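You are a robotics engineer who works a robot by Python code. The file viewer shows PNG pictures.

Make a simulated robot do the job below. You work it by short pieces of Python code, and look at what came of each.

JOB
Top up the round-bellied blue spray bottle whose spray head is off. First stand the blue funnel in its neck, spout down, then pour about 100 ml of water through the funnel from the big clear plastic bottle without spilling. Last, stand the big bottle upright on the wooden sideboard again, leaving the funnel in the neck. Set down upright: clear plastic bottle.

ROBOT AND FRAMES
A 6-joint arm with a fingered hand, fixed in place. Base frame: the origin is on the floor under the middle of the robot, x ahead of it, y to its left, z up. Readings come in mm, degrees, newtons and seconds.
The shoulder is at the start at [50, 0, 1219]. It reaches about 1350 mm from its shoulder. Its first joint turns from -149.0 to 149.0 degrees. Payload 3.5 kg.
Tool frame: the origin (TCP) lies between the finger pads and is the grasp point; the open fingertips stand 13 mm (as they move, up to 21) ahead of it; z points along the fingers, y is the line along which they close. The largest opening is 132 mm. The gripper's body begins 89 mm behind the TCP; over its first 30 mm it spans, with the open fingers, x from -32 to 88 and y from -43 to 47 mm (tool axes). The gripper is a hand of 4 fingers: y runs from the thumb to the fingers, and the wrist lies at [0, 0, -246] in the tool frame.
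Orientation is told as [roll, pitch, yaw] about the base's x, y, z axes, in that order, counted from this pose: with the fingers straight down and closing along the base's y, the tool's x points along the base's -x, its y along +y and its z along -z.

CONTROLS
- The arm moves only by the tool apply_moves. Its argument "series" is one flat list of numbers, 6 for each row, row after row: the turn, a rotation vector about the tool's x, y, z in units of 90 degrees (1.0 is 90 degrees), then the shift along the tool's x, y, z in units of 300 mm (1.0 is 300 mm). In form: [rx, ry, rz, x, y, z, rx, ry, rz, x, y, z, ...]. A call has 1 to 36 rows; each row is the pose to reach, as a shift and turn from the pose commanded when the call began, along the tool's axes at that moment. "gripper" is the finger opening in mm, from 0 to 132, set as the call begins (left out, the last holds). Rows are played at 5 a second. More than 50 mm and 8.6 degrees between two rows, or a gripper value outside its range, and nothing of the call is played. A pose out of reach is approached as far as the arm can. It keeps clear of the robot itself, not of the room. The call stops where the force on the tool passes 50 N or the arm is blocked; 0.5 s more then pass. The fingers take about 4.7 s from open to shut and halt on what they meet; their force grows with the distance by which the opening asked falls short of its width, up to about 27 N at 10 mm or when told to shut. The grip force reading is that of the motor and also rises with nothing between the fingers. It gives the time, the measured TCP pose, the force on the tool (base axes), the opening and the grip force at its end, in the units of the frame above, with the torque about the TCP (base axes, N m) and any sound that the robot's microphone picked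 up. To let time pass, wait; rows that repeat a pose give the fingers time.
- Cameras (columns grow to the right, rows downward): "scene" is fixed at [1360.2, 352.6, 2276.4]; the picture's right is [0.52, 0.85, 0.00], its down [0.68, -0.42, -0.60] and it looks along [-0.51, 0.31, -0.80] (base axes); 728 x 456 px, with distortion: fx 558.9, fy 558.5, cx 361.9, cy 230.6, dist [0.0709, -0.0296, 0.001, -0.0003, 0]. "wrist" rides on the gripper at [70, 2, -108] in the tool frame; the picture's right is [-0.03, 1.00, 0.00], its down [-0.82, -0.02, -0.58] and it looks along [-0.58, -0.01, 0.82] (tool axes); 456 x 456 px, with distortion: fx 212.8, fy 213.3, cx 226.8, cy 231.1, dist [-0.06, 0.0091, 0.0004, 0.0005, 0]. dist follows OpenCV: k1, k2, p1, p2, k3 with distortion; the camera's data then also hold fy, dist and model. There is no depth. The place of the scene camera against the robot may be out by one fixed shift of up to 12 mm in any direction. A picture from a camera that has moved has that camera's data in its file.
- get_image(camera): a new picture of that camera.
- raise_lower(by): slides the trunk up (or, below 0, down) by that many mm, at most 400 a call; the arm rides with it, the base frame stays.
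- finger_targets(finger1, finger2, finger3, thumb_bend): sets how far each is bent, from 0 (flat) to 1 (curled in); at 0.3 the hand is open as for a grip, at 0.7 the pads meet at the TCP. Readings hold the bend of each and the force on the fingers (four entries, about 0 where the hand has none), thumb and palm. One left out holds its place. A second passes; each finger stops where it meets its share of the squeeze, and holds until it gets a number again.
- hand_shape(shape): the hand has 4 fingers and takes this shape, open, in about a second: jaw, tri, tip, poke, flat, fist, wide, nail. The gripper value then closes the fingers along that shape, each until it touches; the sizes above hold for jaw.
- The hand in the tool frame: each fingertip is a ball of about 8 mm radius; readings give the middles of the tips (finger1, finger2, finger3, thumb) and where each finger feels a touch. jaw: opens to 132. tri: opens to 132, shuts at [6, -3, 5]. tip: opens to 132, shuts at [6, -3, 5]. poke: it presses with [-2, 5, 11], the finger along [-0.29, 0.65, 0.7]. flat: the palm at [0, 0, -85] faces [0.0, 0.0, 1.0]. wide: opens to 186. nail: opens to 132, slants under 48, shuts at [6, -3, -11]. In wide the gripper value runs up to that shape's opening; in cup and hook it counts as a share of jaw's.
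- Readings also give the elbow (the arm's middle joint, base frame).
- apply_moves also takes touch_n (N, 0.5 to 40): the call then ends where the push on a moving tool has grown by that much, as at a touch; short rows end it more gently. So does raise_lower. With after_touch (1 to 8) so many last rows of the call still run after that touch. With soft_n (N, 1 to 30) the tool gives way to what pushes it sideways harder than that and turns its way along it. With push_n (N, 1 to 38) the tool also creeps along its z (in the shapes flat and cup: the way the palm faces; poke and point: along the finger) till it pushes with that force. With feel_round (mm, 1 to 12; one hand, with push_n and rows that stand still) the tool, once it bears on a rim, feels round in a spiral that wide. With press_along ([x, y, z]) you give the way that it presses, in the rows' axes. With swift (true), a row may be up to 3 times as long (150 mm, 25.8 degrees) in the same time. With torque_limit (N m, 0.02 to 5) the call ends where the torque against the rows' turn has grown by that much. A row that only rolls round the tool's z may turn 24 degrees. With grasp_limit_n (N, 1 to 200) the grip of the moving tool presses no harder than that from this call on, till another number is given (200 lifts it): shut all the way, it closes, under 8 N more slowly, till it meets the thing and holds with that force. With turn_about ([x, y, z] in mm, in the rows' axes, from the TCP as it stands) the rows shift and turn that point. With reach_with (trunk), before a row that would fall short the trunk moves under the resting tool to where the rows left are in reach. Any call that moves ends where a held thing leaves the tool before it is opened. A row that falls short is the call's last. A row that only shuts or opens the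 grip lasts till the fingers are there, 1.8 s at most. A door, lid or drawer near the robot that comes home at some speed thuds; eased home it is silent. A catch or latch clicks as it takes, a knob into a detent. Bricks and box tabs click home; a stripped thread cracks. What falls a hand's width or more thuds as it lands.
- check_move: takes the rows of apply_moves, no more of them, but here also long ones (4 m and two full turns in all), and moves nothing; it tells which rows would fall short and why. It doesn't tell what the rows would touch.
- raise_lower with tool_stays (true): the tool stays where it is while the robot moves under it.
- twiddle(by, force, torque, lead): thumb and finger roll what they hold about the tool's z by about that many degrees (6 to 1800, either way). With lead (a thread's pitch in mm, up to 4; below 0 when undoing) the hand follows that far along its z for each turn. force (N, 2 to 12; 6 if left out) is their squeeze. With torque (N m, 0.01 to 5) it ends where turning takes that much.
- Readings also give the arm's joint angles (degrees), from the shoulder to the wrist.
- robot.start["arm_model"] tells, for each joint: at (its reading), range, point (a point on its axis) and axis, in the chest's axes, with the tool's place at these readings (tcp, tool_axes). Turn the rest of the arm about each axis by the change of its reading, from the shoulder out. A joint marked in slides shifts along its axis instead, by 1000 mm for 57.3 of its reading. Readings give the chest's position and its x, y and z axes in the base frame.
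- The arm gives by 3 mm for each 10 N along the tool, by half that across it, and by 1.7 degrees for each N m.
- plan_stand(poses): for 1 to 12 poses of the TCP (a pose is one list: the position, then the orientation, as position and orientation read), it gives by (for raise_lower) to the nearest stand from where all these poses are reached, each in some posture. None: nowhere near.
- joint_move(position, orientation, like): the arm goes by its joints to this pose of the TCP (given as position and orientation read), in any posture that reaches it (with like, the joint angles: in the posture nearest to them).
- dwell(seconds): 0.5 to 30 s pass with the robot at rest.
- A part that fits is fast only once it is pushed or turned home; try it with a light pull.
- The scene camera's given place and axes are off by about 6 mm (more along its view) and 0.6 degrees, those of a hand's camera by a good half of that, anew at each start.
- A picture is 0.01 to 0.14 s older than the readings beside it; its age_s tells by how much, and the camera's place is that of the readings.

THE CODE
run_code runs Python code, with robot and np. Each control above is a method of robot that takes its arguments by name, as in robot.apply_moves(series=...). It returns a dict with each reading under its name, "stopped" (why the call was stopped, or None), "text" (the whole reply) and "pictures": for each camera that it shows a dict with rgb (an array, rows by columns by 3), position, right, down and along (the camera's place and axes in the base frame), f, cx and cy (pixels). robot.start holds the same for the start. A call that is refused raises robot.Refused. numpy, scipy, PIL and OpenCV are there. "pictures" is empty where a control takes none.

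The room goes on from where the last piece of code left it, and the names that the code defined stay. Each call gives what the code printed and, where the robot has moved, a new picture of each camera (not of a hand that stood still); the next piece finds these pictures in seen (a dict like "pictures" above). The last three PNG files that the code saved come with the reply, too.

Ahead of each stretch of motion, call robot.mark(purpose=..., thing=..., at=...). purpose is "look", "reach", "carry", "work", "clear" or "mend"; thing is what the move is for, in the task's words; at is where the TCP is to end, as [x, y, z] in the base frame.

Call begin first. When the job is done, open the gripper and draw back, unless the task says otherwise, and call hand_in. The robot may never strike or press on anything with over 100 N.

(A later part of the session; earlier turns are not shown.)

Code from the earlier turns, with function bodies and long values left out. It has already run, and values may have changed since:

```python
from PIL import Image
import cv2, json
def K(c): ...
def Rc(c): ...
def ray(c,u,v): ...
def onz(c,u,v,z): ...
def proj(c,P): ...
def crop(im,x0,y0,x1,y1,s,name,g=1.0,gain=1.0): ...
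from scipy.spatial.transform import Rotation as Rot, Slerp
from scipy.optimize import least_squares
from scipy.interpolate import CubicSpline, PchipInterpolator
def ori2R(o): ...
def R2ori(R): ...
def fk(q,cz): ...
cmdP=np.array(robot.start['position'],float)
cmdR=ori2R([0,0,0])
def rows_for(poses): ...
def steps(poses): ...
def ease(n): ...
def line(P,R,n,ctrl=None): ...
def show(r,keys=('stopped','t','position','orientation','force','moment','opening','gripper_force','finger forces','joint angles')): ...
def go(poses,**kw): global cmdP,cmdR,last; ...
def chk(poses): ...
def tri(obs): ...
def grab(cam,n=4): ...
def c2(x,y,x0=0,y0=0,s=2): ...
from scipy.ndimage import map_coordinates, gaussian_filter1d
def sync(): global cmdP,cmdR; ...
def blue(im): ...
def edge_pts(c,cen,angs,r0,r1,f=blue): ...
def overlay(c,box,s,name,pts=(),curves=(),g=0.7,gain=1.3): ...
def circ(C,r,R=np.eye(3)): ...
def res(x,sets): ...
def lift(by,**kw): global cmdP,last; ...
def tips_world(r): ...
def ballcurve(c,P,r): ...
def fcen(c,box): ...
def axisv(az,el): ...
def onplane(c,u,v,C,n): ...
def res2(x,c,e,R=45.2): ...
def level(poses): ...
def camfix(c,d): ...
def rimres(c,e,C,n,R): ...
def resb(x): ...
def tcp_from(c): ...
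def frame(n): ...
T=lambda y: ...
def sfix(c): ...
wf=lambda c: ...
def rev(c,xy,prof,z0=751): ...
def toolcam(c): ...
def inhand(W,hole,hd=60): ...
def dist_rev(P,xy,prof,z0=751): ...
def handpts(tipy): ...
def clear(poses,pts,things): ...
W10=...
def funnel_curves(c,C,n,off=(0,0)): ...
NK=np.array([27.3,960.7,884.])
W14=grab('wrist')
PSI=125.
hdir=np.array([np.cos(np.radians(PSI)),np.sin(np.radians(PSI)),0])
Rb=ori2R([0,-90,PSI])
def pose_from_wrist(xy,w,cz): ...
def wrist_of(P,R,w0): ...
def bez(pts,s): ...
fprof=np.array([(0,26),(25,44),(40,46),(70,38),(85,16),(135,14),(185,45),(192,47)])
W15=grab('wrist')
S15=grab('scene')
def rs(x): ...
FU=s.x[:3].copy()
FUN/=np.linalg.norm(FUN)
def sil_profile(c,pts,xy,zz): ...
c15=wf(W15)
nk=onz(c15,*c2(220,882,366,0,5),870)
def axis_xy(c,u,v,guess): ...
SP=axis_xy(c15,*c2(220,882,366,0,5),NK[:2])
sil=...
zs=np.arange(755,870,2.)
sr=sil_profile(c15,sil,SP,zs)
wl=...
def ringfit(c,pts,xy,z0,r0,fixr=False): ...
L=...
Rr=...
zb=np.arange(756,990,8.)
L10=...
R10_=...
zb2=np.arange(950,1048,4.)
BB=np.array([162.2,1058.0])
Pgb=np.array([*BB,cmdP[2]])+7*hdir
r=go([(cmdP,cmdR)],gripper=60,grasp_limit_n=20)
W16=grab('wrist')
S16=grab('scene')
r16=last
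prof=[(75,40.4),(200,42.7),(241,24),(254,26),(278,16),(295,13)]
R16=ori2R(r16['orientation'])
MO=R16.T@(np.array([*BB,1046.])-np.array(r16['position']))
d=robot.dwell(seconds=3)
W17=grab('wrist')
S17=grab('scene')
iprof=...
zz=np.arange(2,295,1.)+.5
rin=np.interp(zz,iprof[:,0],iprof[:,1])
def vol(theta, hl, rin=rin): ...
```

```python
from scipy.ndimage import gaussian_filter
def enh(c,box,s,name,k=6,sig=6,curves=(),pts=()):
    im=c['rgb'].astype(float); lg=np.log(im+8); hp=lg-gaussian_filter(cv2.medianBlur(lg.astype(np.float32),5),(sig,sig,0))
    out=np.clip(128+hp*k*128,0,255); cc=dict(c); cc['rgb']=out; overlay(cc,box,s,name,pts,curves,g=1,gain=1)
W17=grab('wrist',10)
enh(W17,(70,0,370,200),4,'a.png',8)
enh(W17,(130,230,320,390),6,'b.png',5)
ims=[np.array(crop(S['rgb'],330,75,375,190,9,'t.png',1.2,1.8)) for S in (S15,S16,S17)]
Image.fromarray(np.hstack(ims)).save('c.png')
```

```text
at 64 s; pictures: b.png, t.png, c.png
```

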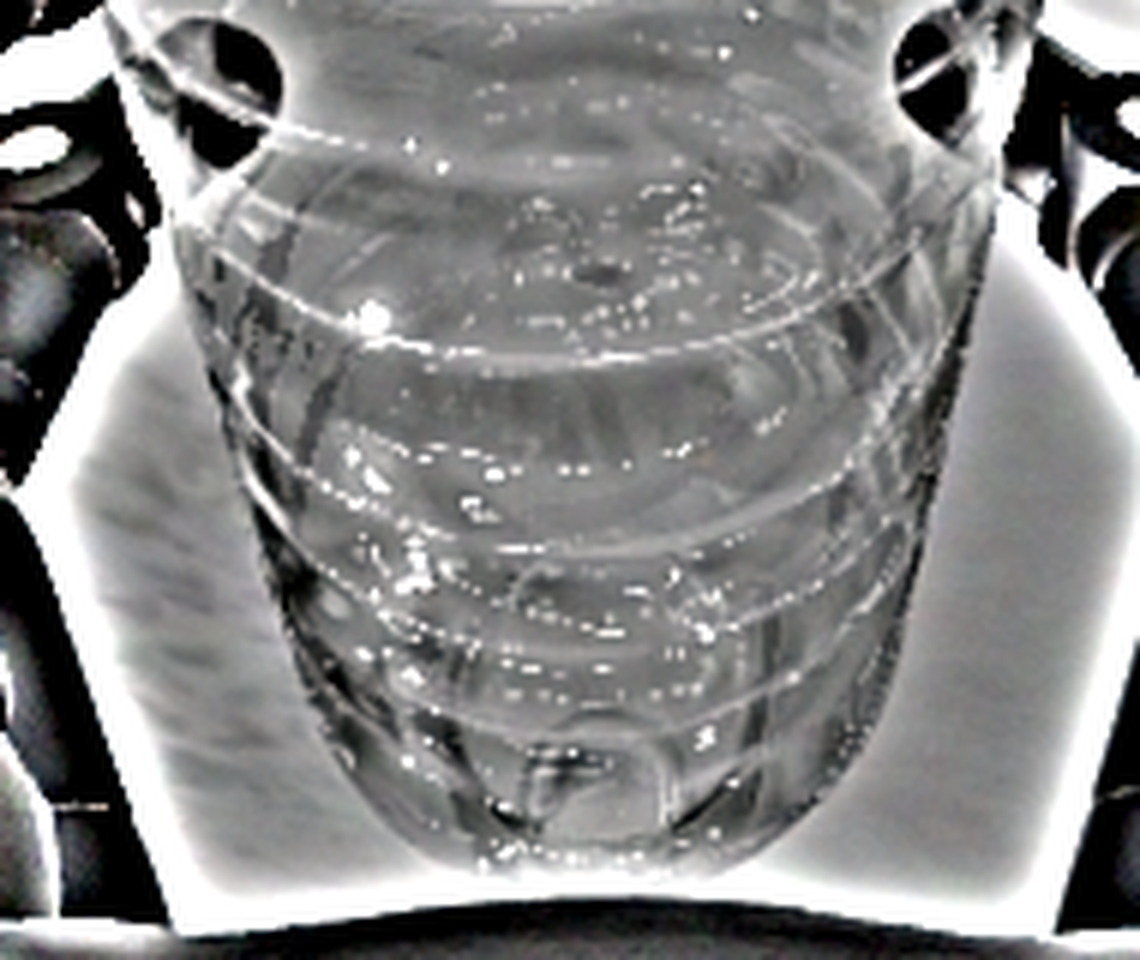

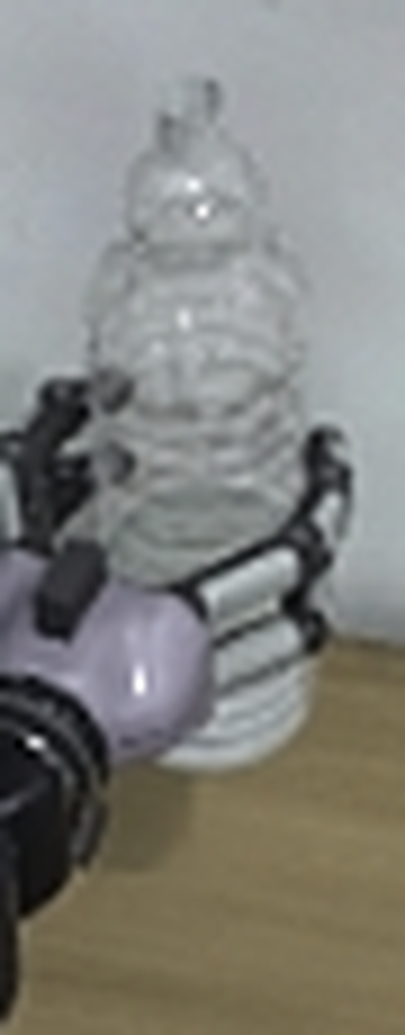

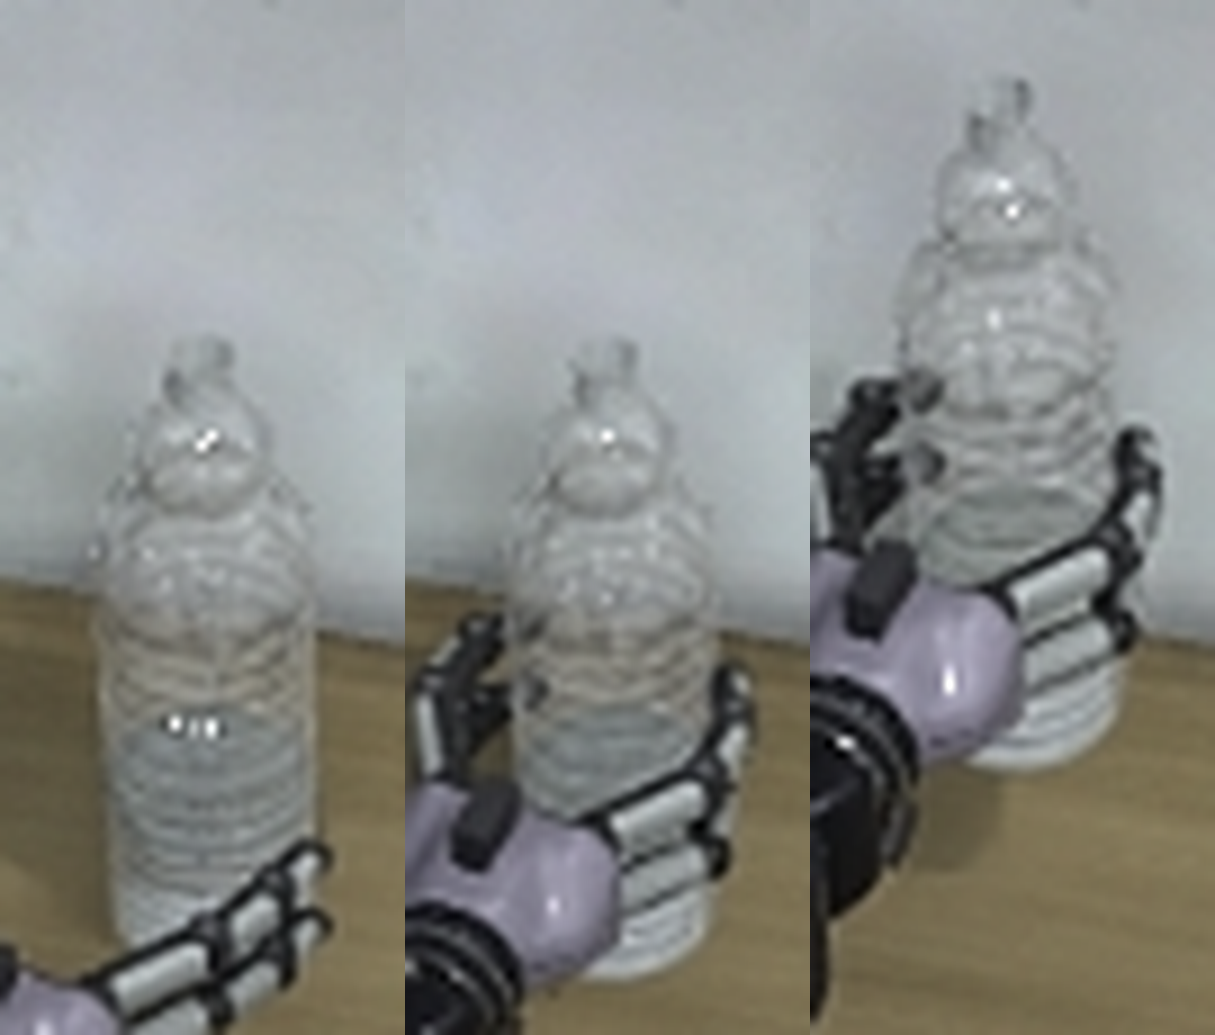

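```python
def crop(im,x0,y0,x1,y1,s,name=None,g=1.0,gain=1.0):
    a=(np.clip(im[y0:y1,x0:x1]/255.*gain,0,1)**g*255).astype(np.uint8)
    c=Image.fromarray(a).resize(((x1-x0)*s,(y1-y0)*s),Image.LANCZOS)
    if name: c.save(name)
    return c
def cylfit(W,pts,R=42.6):
    tc=toolcam(W); o=tc['position']; D=np.array([ray(tc,*q) for q in pts])
    def rs(x):
        a=np.array([-1,x[2],x[3]]); a=a/np.linalg.norm(a); n=np.cross(D,a); n/=np.linalg.norm(n,axis=1)[:,None]
        return np.abs(n@(np.array([0,x[0],x[1]])-o))-R
    s=least_squares(rs,[0,-7,0,0],loss='soft_l1',f_scale=.4); a=np.array([-1,s.x[2],s.x[3]]); a/=np.linalg.norm(a); c=np.array([0,*s.x[:2]])
    print('axis at',c,'lean deg',np.degrees(s.x[2:]),'mouth',c+179*a,'res',s.fun); return c,a
up=[c2(a,b,130,230,6) for a,b in [(170,220),(207,370),(245,500),(272,600),(1000,200),(968,340),(938,480),(912,610)]]
lo=[c2(a,b) for a,b in [(190,85),(212,180),(232,245),(686,20),(682,60),(668,150),(654,225)]]
BC,BA=cylfit(W17,up+lo)
def bottle_curves(c,C,a,prof=[(20,42.6),(40,42.6),(60,42.6),(80,42.6),(200,42.6),(241,24),(254,26),(278,16),(295,13)]):
    return [proj(c,circ(C+a*(z-116),r,frame(a))) for z,r in prof]
enh(W17,(70,0,370,200),4,'a.png',8,pts=lo,curves=bottle_curves(toolcam(W17),BC,BA))
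enh(W17,(130,230,320,390),6,'b.png',5,pts=up,curves=bottle_curves(toolcam(W17),BC,BA))
P_,R_=tcp_from(W17)
overlay(S17,(320,75,385,170),10,'c.png',[],bottle_curves(sfix(S17),P_+R_@BC,R_@BA,[(5,41),(254,26),(295,13)]),g=1.2,gain=1.8)
```

```text
axis at [ 0.  -1.  -3.7] lean deg [ 0.2 -1. ] mouth [-179.    -0.3   -6.9] res [-0.8 -0.2  0.   0.5 -0.  -0.2 -0.1  0.2 -0.   0.4 -0.1 -0.5 -0.   0.3
  0.2]
at 64 s; pictures: a.png, b.png, c.png
```

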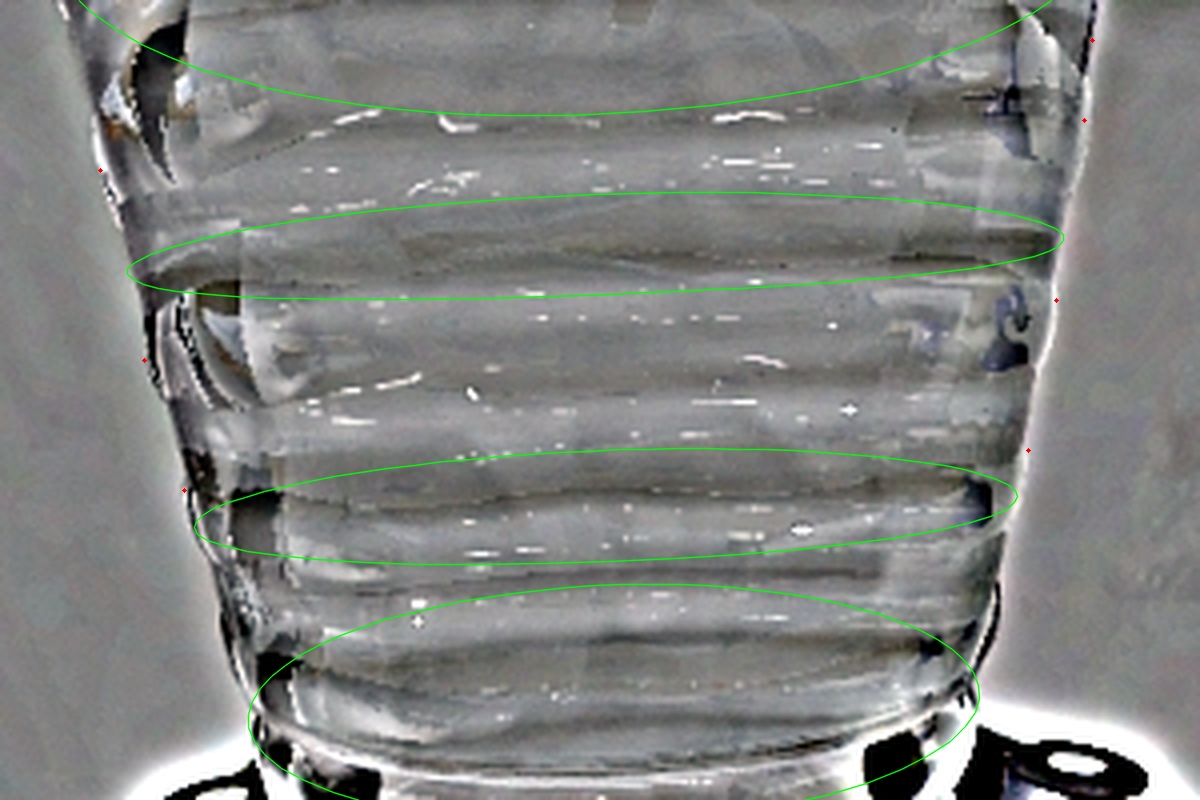

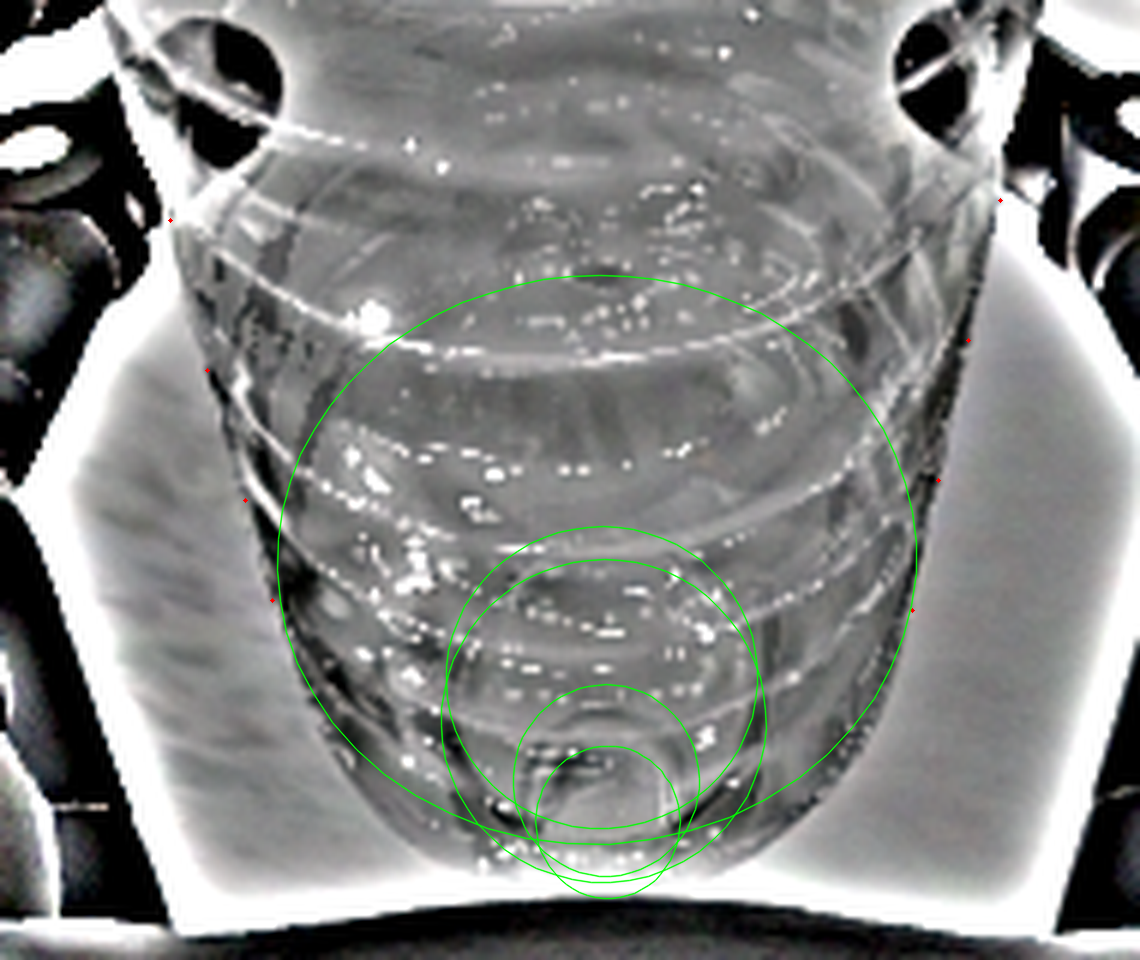

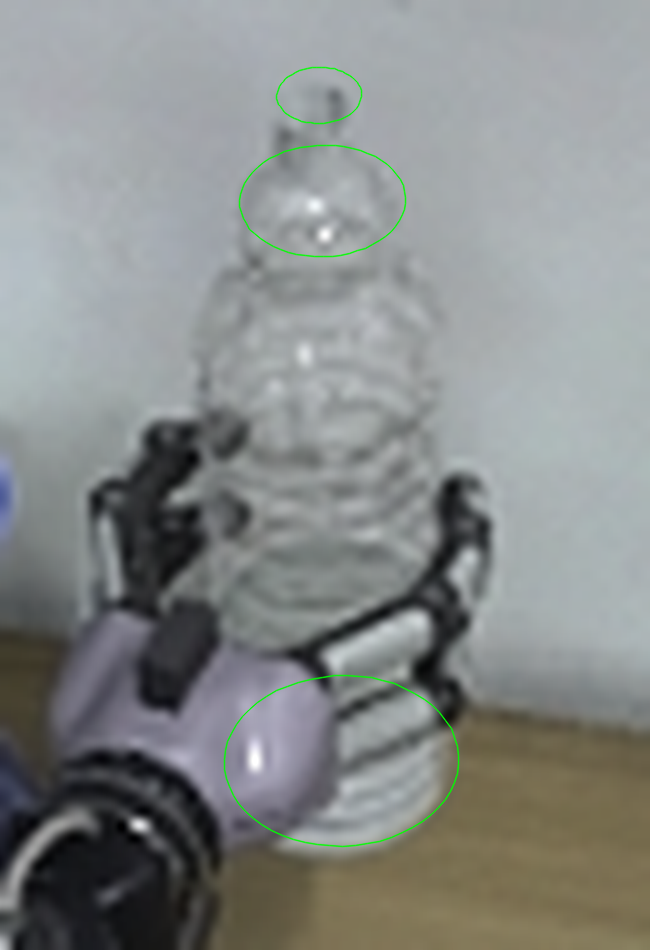

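```python
LIP=np.array([-179,10,-6.]); pdir=np.array([np.cos(np.radians(PSI+90)),np.sin(np.radians(PSI+90)),0])
FU=np.array([26.,960.3,942])
czp=cmdP[2]
def pourpose(th,short=7,LIP_=None):
    L=LIP if LIP_ is None else LIP_
    R=Rb@Rot.from_euler('z',-th,degrees=True).as_matrix(); P=FU-short*pdir-R@L; P[2]=czp; return P,R
P77,R77=pourpose(77); print(P77,pourpose(92)[0])
bpts=np.vstack([circ(BC+BA*(z-116),r,frame(BA))[::3] for z,r in [(0,42),(100,43),(205,43),(215,38),(241,24),(254,26),(265,22),(278,16),(295,13)]])
for th in (77,90,92,94): print(th,clear([pourpose(th)],np.vstack([handpts(44),bpts]),[(FU[:2],fprof)]))
robot.mark(purpose='work',thing='big clear plastic bottle',at=[float(v) for v in pourpose(92)[0]])
n=28; t=np.arange(1,n+1)/n; sv=6*t**2-8*t**3+3*t**4
poses=[(cmdP+(P77-cmdP)*s_,Rb@Rot.from_euler('z',-77*s_,degrees=True).as_matrix()) for s_ in sv]
print(steps(poses))
r=go(poses); th_now=77
def tilt_of(R,a=np.array([-1,0,0.])): return np.degrees(np.arccos((R@a)[2]))
print(tilt_of(ori2R(r['orientation'])), r['fingertips'])
W18=grab('wrist',8); S18=grab('scene'); r18=last
overlay(W18,(0,0,456,456),2,'a.png',[],bottle_curves(toolcam(W18),BC,BA)+funnel_curves(wf(W18),FU,FUN))
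P_,R_=tcp_from(W18)
overlay(S18,(280,85,400,185),9,'c.png',[],bottle_curves(sfix(S18),P_+R_@BC,R_@BA,[(5,41),(254,26),(295,13)]),g=1.2,gain=1.8)
```

```text
[ 173.  1070.6  987.5] [ 174.5 1071.6  987.5]
77 [np.float64(44.13152824790108), np.float64(107.84171366586861)]
90 [np.float64(19.059252579657432), np.float64(107.87045295020687)]
92 [np.float64(14.327900269737915), np.float64(107.79644481463492)]
94 [np.float64(9.711902190586098), np.float64(107.7016784337336)]
(np.float64(1.0349873309901507), np.float64(4.884281614431487))
{'stopped': None, 't': 69.4, 'position': [173.3, 1072.3, 986.4], 'orientation': [-89.9, -13.5, -145.1], 'force': [-0.5, -0.4, -3.2], 'moment': [-0.06, 0.15, -0.01], 'opening': 68.9, 'gripper_force': 19.9, 'finger forces': [17.9, 17.6, 14.7, 0.0, 14.3, 0.0], 'joint angles': [-73.1, 0.0, 11.5, 13.1, -90.1, 51.7, -76.5]}
76.5 [[18.1, 41.3, 5.2], [-17.7, 41.1, 5.3], [-17.7, -42.6, 5.0], [19.0, -43.8, 4.7]]
at 69 s; pictures: scene, wrist, a.png, c.png
```

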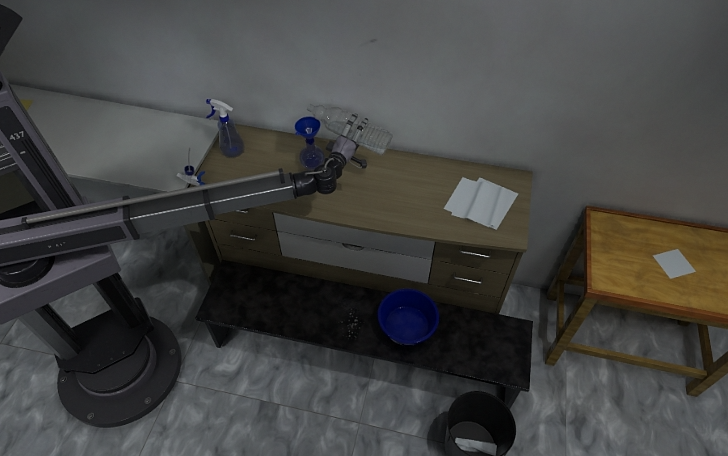

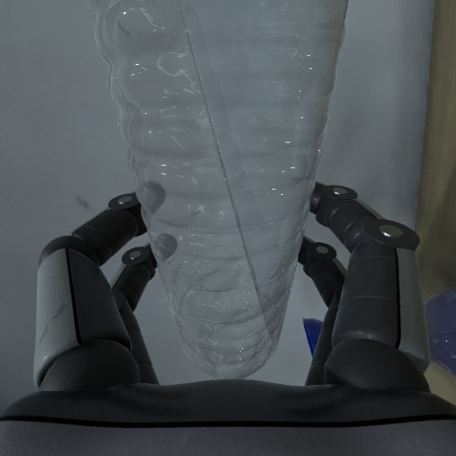

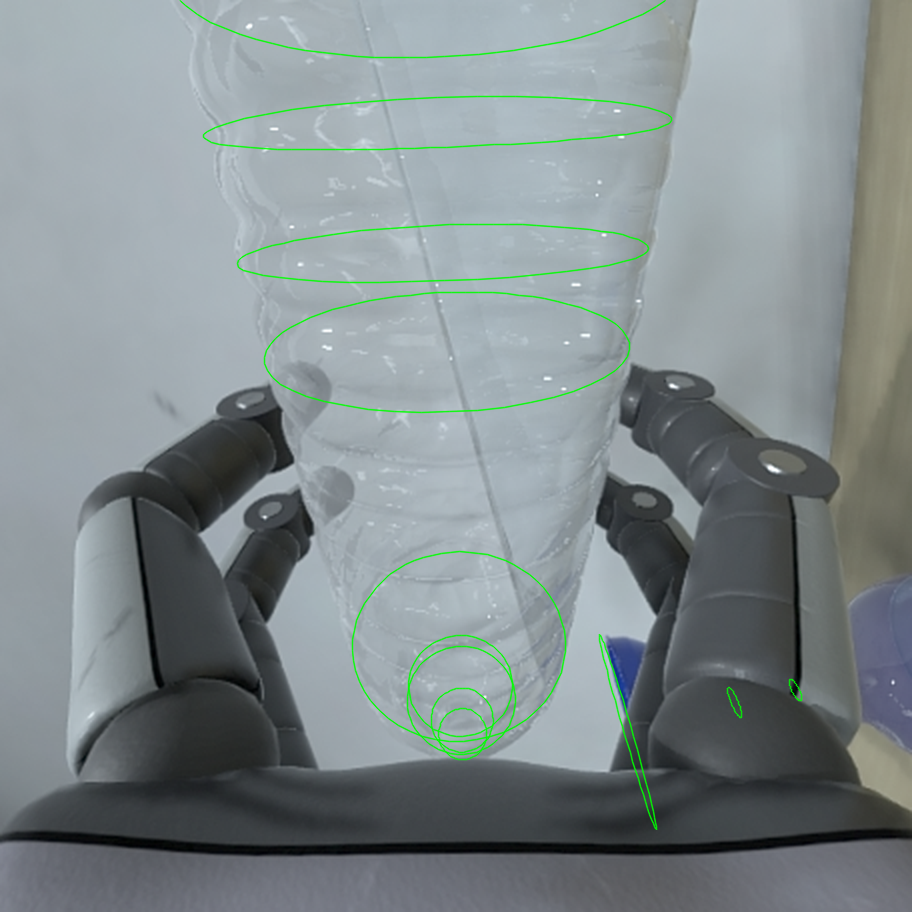

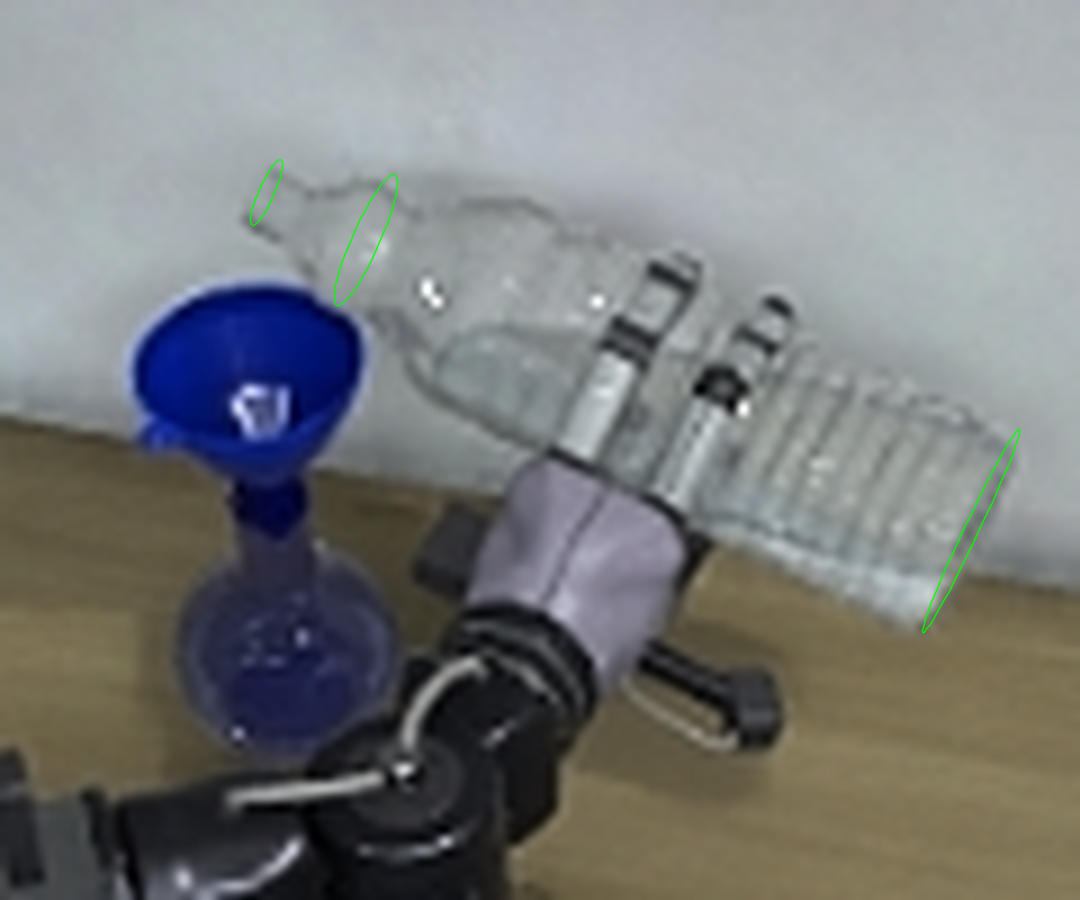

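```python
def bframe(a):
    y=np.array([0,1.,0]); y=y-a*(y@a); y/=np.linalg.norm(y); return np.array([a,y,np.cross(y,a)]).T  # along, down, away from palm
def wline(th,hl,side,r=40.4,z=np.arange(20,206,2.),C=None,A=None):
    C=BC if C is None else C; A=BA if A is None else A
    t=np.radians(th); hh=(hl-(z-295)*np.cos(t))/np.sin(t); ok=np.abs(hh)<r-.1
    Q=np.c_[z-116,-hh,side*np.sqrt(np.maximum(r*r-hh*hh,0))][ok]
    return proj(toolcam(W18),C+Q@bframe(A).T)
def ridge(W):
    g=np.log(W['rgb'].astype(np.float32).mean(2)+5); g=np.minimum(g,cv2.medianBlur(g,5)+0.03)
    return gaussian_filter(g,(1,4))-gaussian_filter(g,(1,.7))
from scipy.optimize import brentq,minimize
def lev(th,V): return brentq(lambda h:vol(th,h)-V,-200,60)
def scan(W,th0,side,Vr=(200,460),dth=1.5,img=None):
    Rg_=ridge(W) if img is None else img; out=[]
    for th in np.arange(th0-dth,th0+dth+.01,.15):
        for hl in np.arange(lev(th,Vr[0]),lev(th,Vr[1]),.12):
            q=wline(th,hl,side); q=q[(q[:,1]>3)&(q[:,1]<345)]
            v=np.clip(map_coordinates(Rg_,[q[:,1],q[:,0]],order=1),-.05,.08); w=np.abs(np.gradient(q[:,1]))**.5
            out.append(((v*w).sum()/w.sum(),th,hl))
    out.sort(reverse=True); s_,th,hl=out[0]; print('side %d score %.4f tilt %.2f level %.2f V %.0f'%(side,s_,th,hl,vol(th,hl))); return th,hl
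print(bframe(BA))
th,hl=scan(W18,76.5,-1); scan(W18,76.5,1)
enh(W18,(130,0,330,390),3,'a.png',6,curves=[wline(th,hl,-1),wline(th,hl,1)])
enh(W18,(130,0,330,390),3,'b.png',6,sig=12)
overlay(W18,(396,270,456,390),8,'c.png',g=1,gain=2)
```

```text
[[-1.  0. -0.]
 [ 0.  1.  0.]
 [-0.  0.  1.]]
side -1 score 0.0645 tilt 76.95 level -52.30 V 376
side 1 score 0.0031 tilt 78.00 level -43.84 V 458
at 69 s; pictures: a.png, b.png, c.png
```

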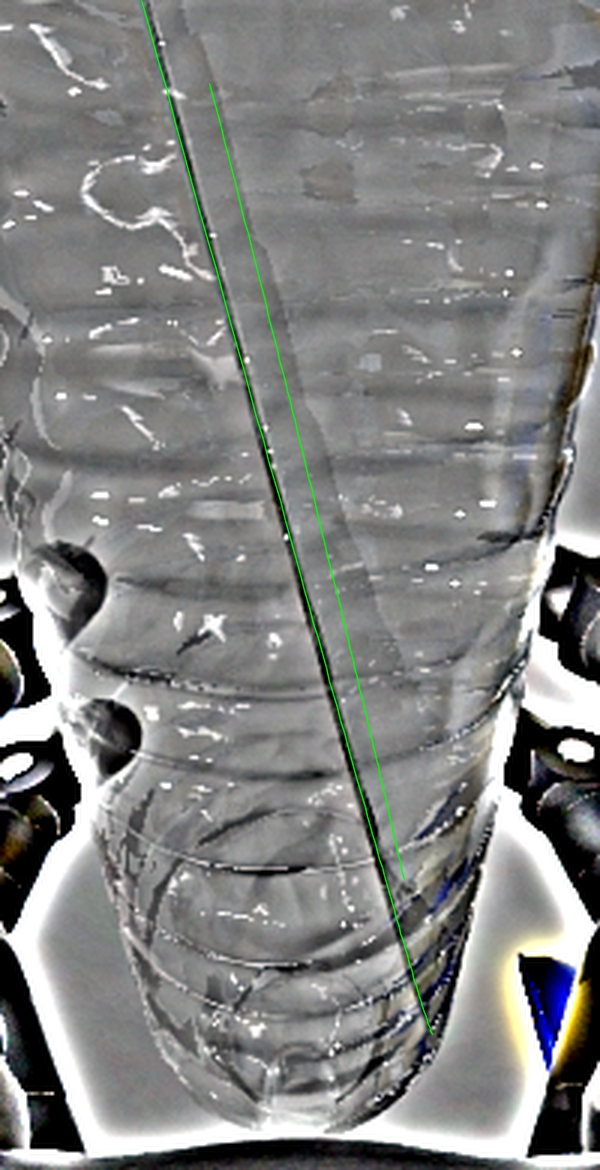

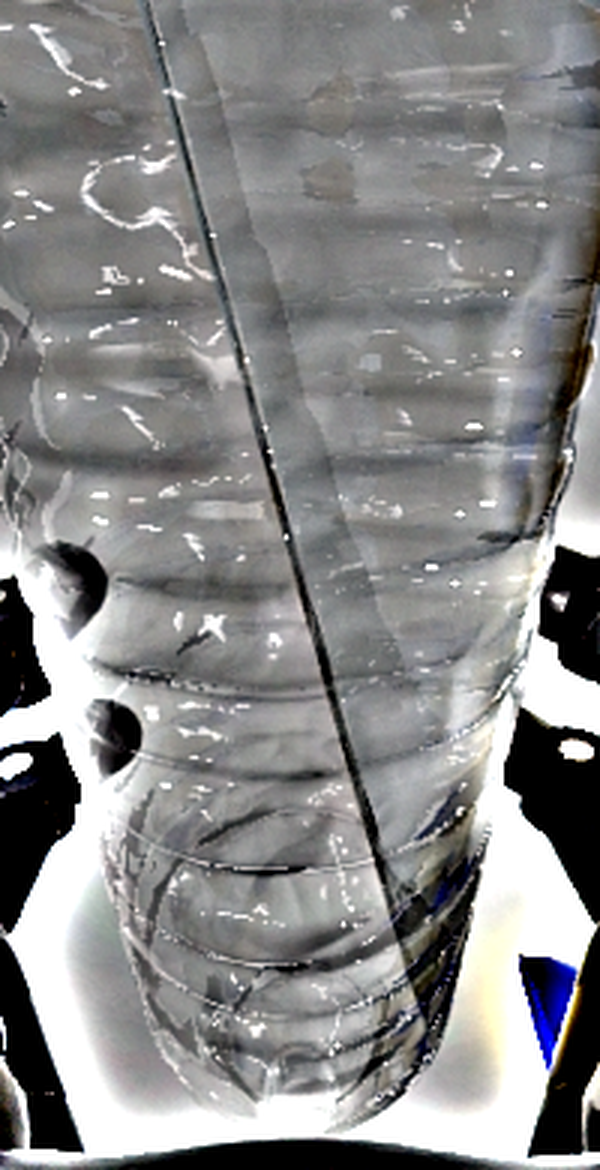

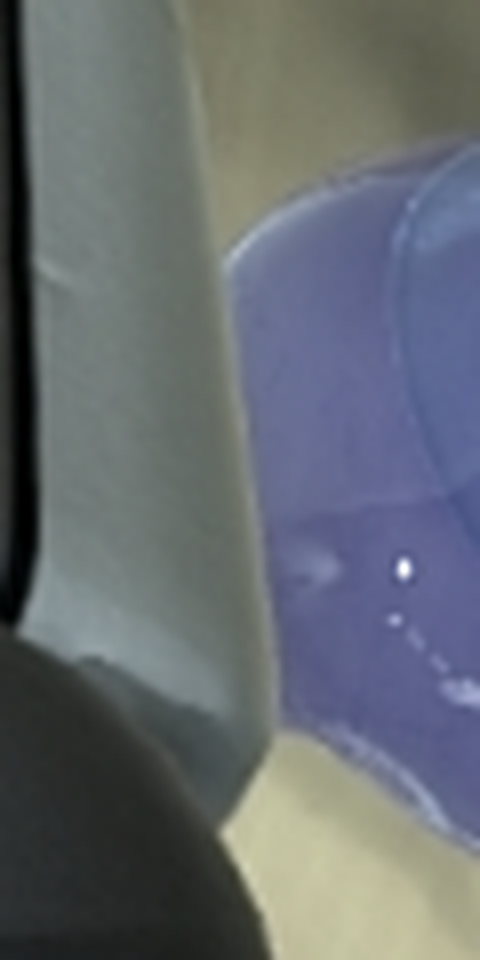

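```python
def tilt_to(th,n,hold=0,short=7):
    global th_now
    P1,R1=pourpose(th,short); P0=cmdP.copy()
    poses=[(P0+(P1-P0)*s_,Rb@Rot.from_euler('z',-(th_now+(th-th_now)*s_),degrees=True).as_matrix()) for s_ in ease(n)]
    r=go(poses+[poses[-1]]*hold); th_now=th
    print('tilt',round(tilt_of(ori2R(r['orientation'])),2),'mean',r.get('mean force'),[l for l in r['text'].split('\n') if 'sound' in l or 'hear' in l]); return r
r=tilt_to(88,16,hold=8)
W19=grab('wrist',6); S19=grab('scene'); r19=last
tn=scan(W19,88,-1); tf=scan(W19,88,1)
enh(W19,(130,0,330,390),3,'a.png',6,sig=12)
overlay(W19,(0,0,456,456),2,'b.png',[],[wline(*tn,-1),wline(*tn,1)]+funnel_curves(wf(W19),FU,FUN))
overlay(S19,(280,85,400,185),9,'c.png',g=1.2,gain=1.8)
```

```text
{'stopped': None, 't': 74.3, 'position': [176.8, 1072.4, 986.1], 'orientation': [-90.0, -2.0, -145.2], 'force': [0.0, 0.1, -4.0], 'moment': [-0.03, 0.04, 0.03], 'opening': 67.0, 'gripper_force': 19.4, 'finger forces': [20.8, 21.8, 17.4, 0.0, 18.4, 0.0], 'joint angles': [-73.0, 0.0, 11.5, 13.1, -89.9, 51.8, -88.2]}
tilt 88.0 mean [0.04, 0.19, -3.93] []
side -1 score 0.0278 tilt 87.85 level -19.78 V 338
side 1 score 0.0313 tilt 88.45 level -26.14 V 200
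at 74 s; pictures: scene, wrist, a.png, b.png, c.png
```

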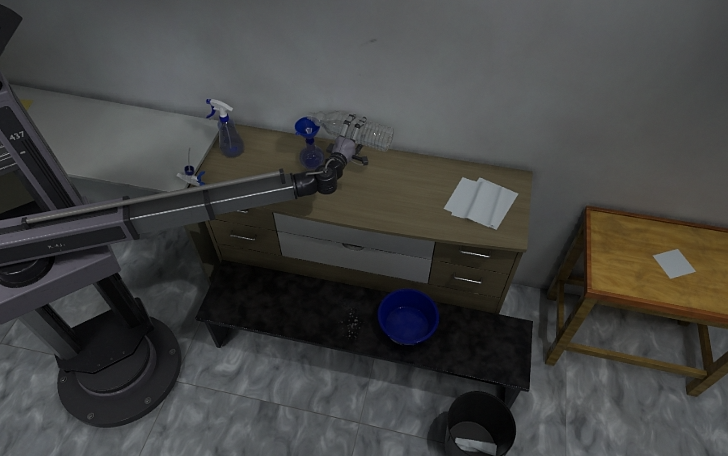

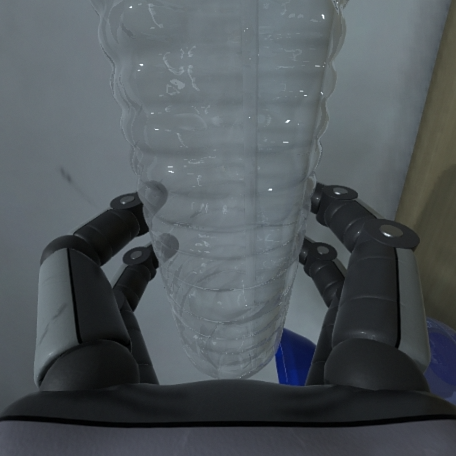

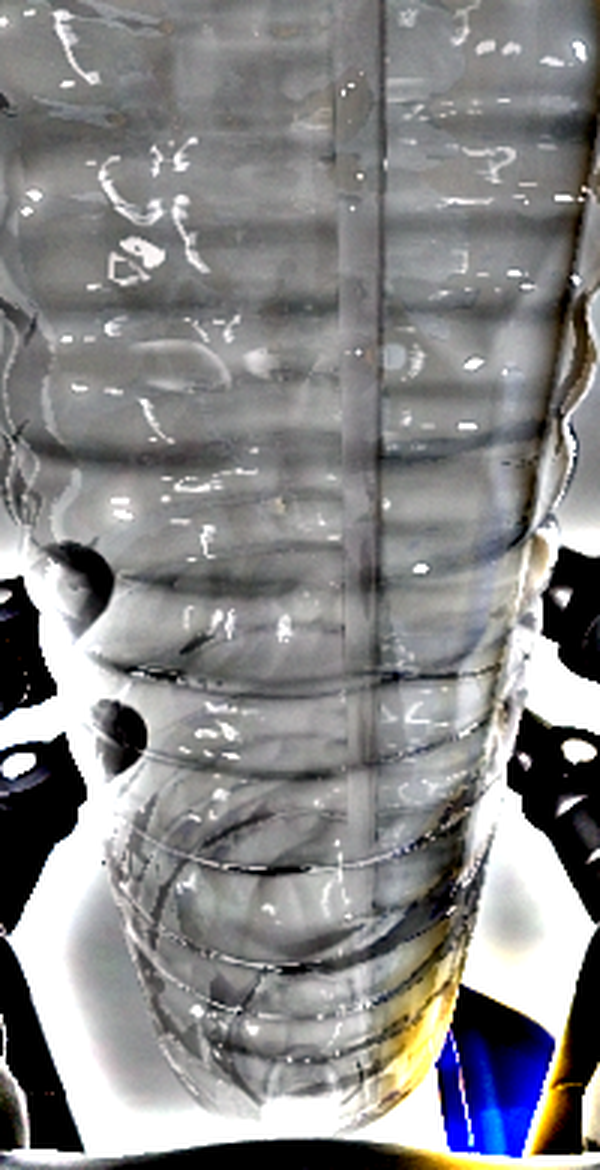

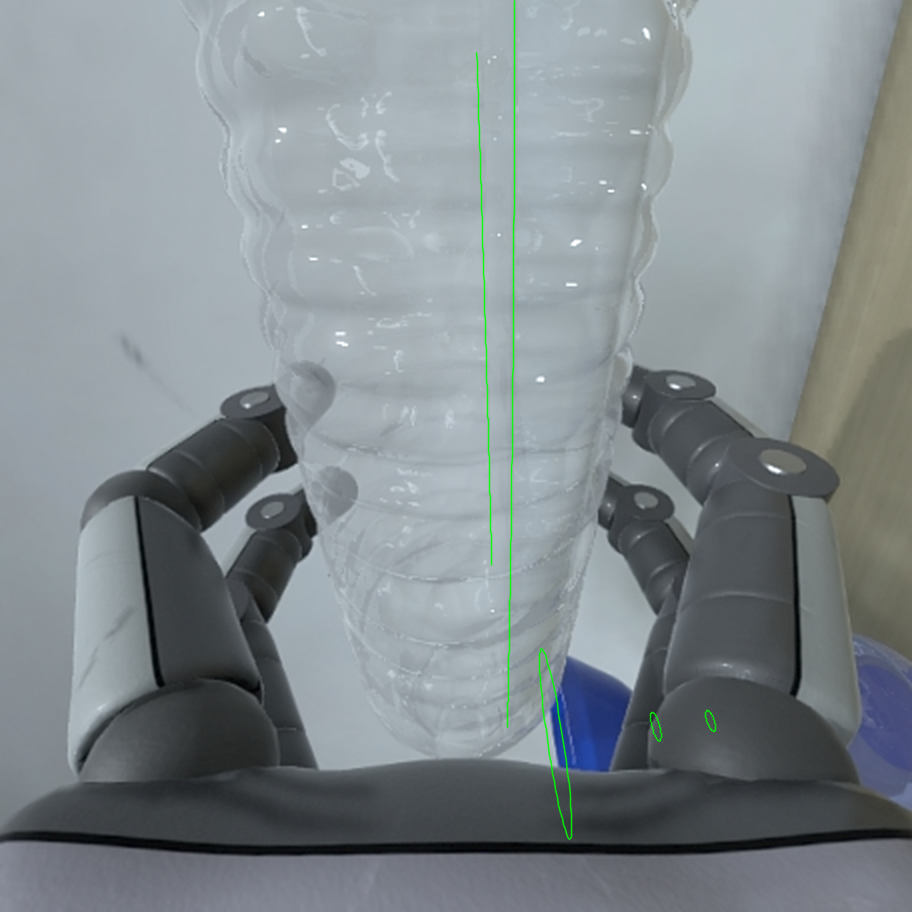

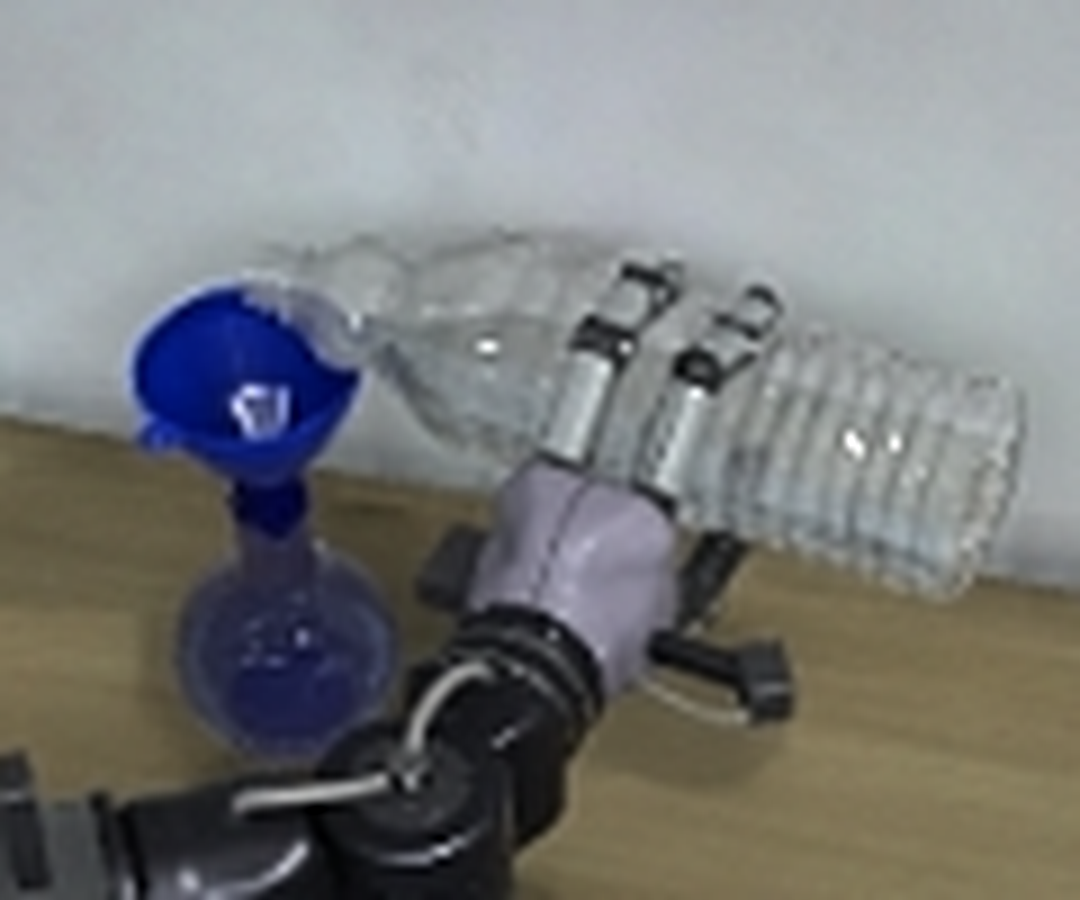

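```python
print(r18['text']); print(r19['text'])
W19=grab('wrist',10); S19=grab('scene',8)
enh(W19,(70,0,370,200),4,'a.png',8,pts=lo,curves=bottle_curves(toolcam(W17),BC,BA))
enh(W19,(130,230,320,390),6,'b.png',5,pts=up,curves=bottle_curves(toolcam(W17),BC,BA))
ims=[np.array(crop(S['rgb'],290,110,332,175,9,None,0.9,2)) for S in (S16,S18,S19)]
Image.fromarray(np.hstack(ims)).save('c.png')
```

```text
t: 69.4
position: [173.3, 1072.3, 986.4]
orientation: [-89.9, -13.5, -145.1]
force: [-0.5, -0.4, -3.2]
moment: [-0.06, 0.15, -0.01]
opening: 68.9
gripper_force: 19.9
shape: jaw
bend: [0.5, 0.5, 0.49, 0.48]
finger forces: [17.9, 17.6, 14.7, 0.0, 14.3, 0.0]
fingertips: [[18.1, 41.3, 5.2], [-17.7, 41.1, 5.3], [-17.7, -42.6, 5.0], [19.0, -43.8, 4.7]]
touch: [[18.3, 36.3, 5.7], [-18.4, 36.2, 5.0], [-18.2, -38.3, 1.6], [19.4, -40.2, 0.0]]
joint angles: [-73.1, 0.0, 11.5, 13.1, -90.1, 51.7, -76.5]
elbow: [286.4, 773.0, 985.3]
joints allow a turn about the tool's z of: [250.0, -90.0]
trunk travel left (down, up): [-651.0, 319.0]
chest position: [-0.5, 0.3, 987.6]
chest axes: [[1.0, 0.0, -0.0001], [0.0, 1.0, -0.0004], [0.0001, 0.0004, 1.0]]
t: 74.3
position: [176.8, 1072.4, 986.1]
orientation: [-90.0, -2.0, -145.2]
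force: [0.0, 0.1, -4.0]
mean force: [0.04, 0.19, -3.93]
moment: [-0.03, 0.04, 0.03]
opening: 67.0
gripper_force: 19.4
shape: jaw
bend: [0.5, 0.5, 0.5, 0.48]
finger forces: [20.8, 21.8, 17.4, 0.0, 18.4, 0.0]
fingertips: [[18.1, 41.3, 5.2], [-17.7, 41.1, 5.3], [-18.0, -42.1, 5.5], [18.6, -43.0, 6.0]]
touch: [[17.0, 35.7, 4.9], [-17.7, 36.0, 5.9], [-18.6, -37.9, 1.5], [19.1, -39.5, -0.1]]
joint angles: [-73.0, 0.0, 11.5, 13.1, -89.9, 51.8, -88.2]
elbow: [287.7, 774.1, 987.5]
joints allow a turn about the tool's z of: [260.0, -80.0]
trunk travel left (down, up): [-651.0, 319.0]
chest position: [-0.5, 0.2, 987.6]
chest axes: [[1.0, 0.0, -0.0001], [0.0, 1.0, -0.0004], [0.0001, 0.0004, 1.0]]
at 74 s; pictures: a.png, b.png, c.png
```

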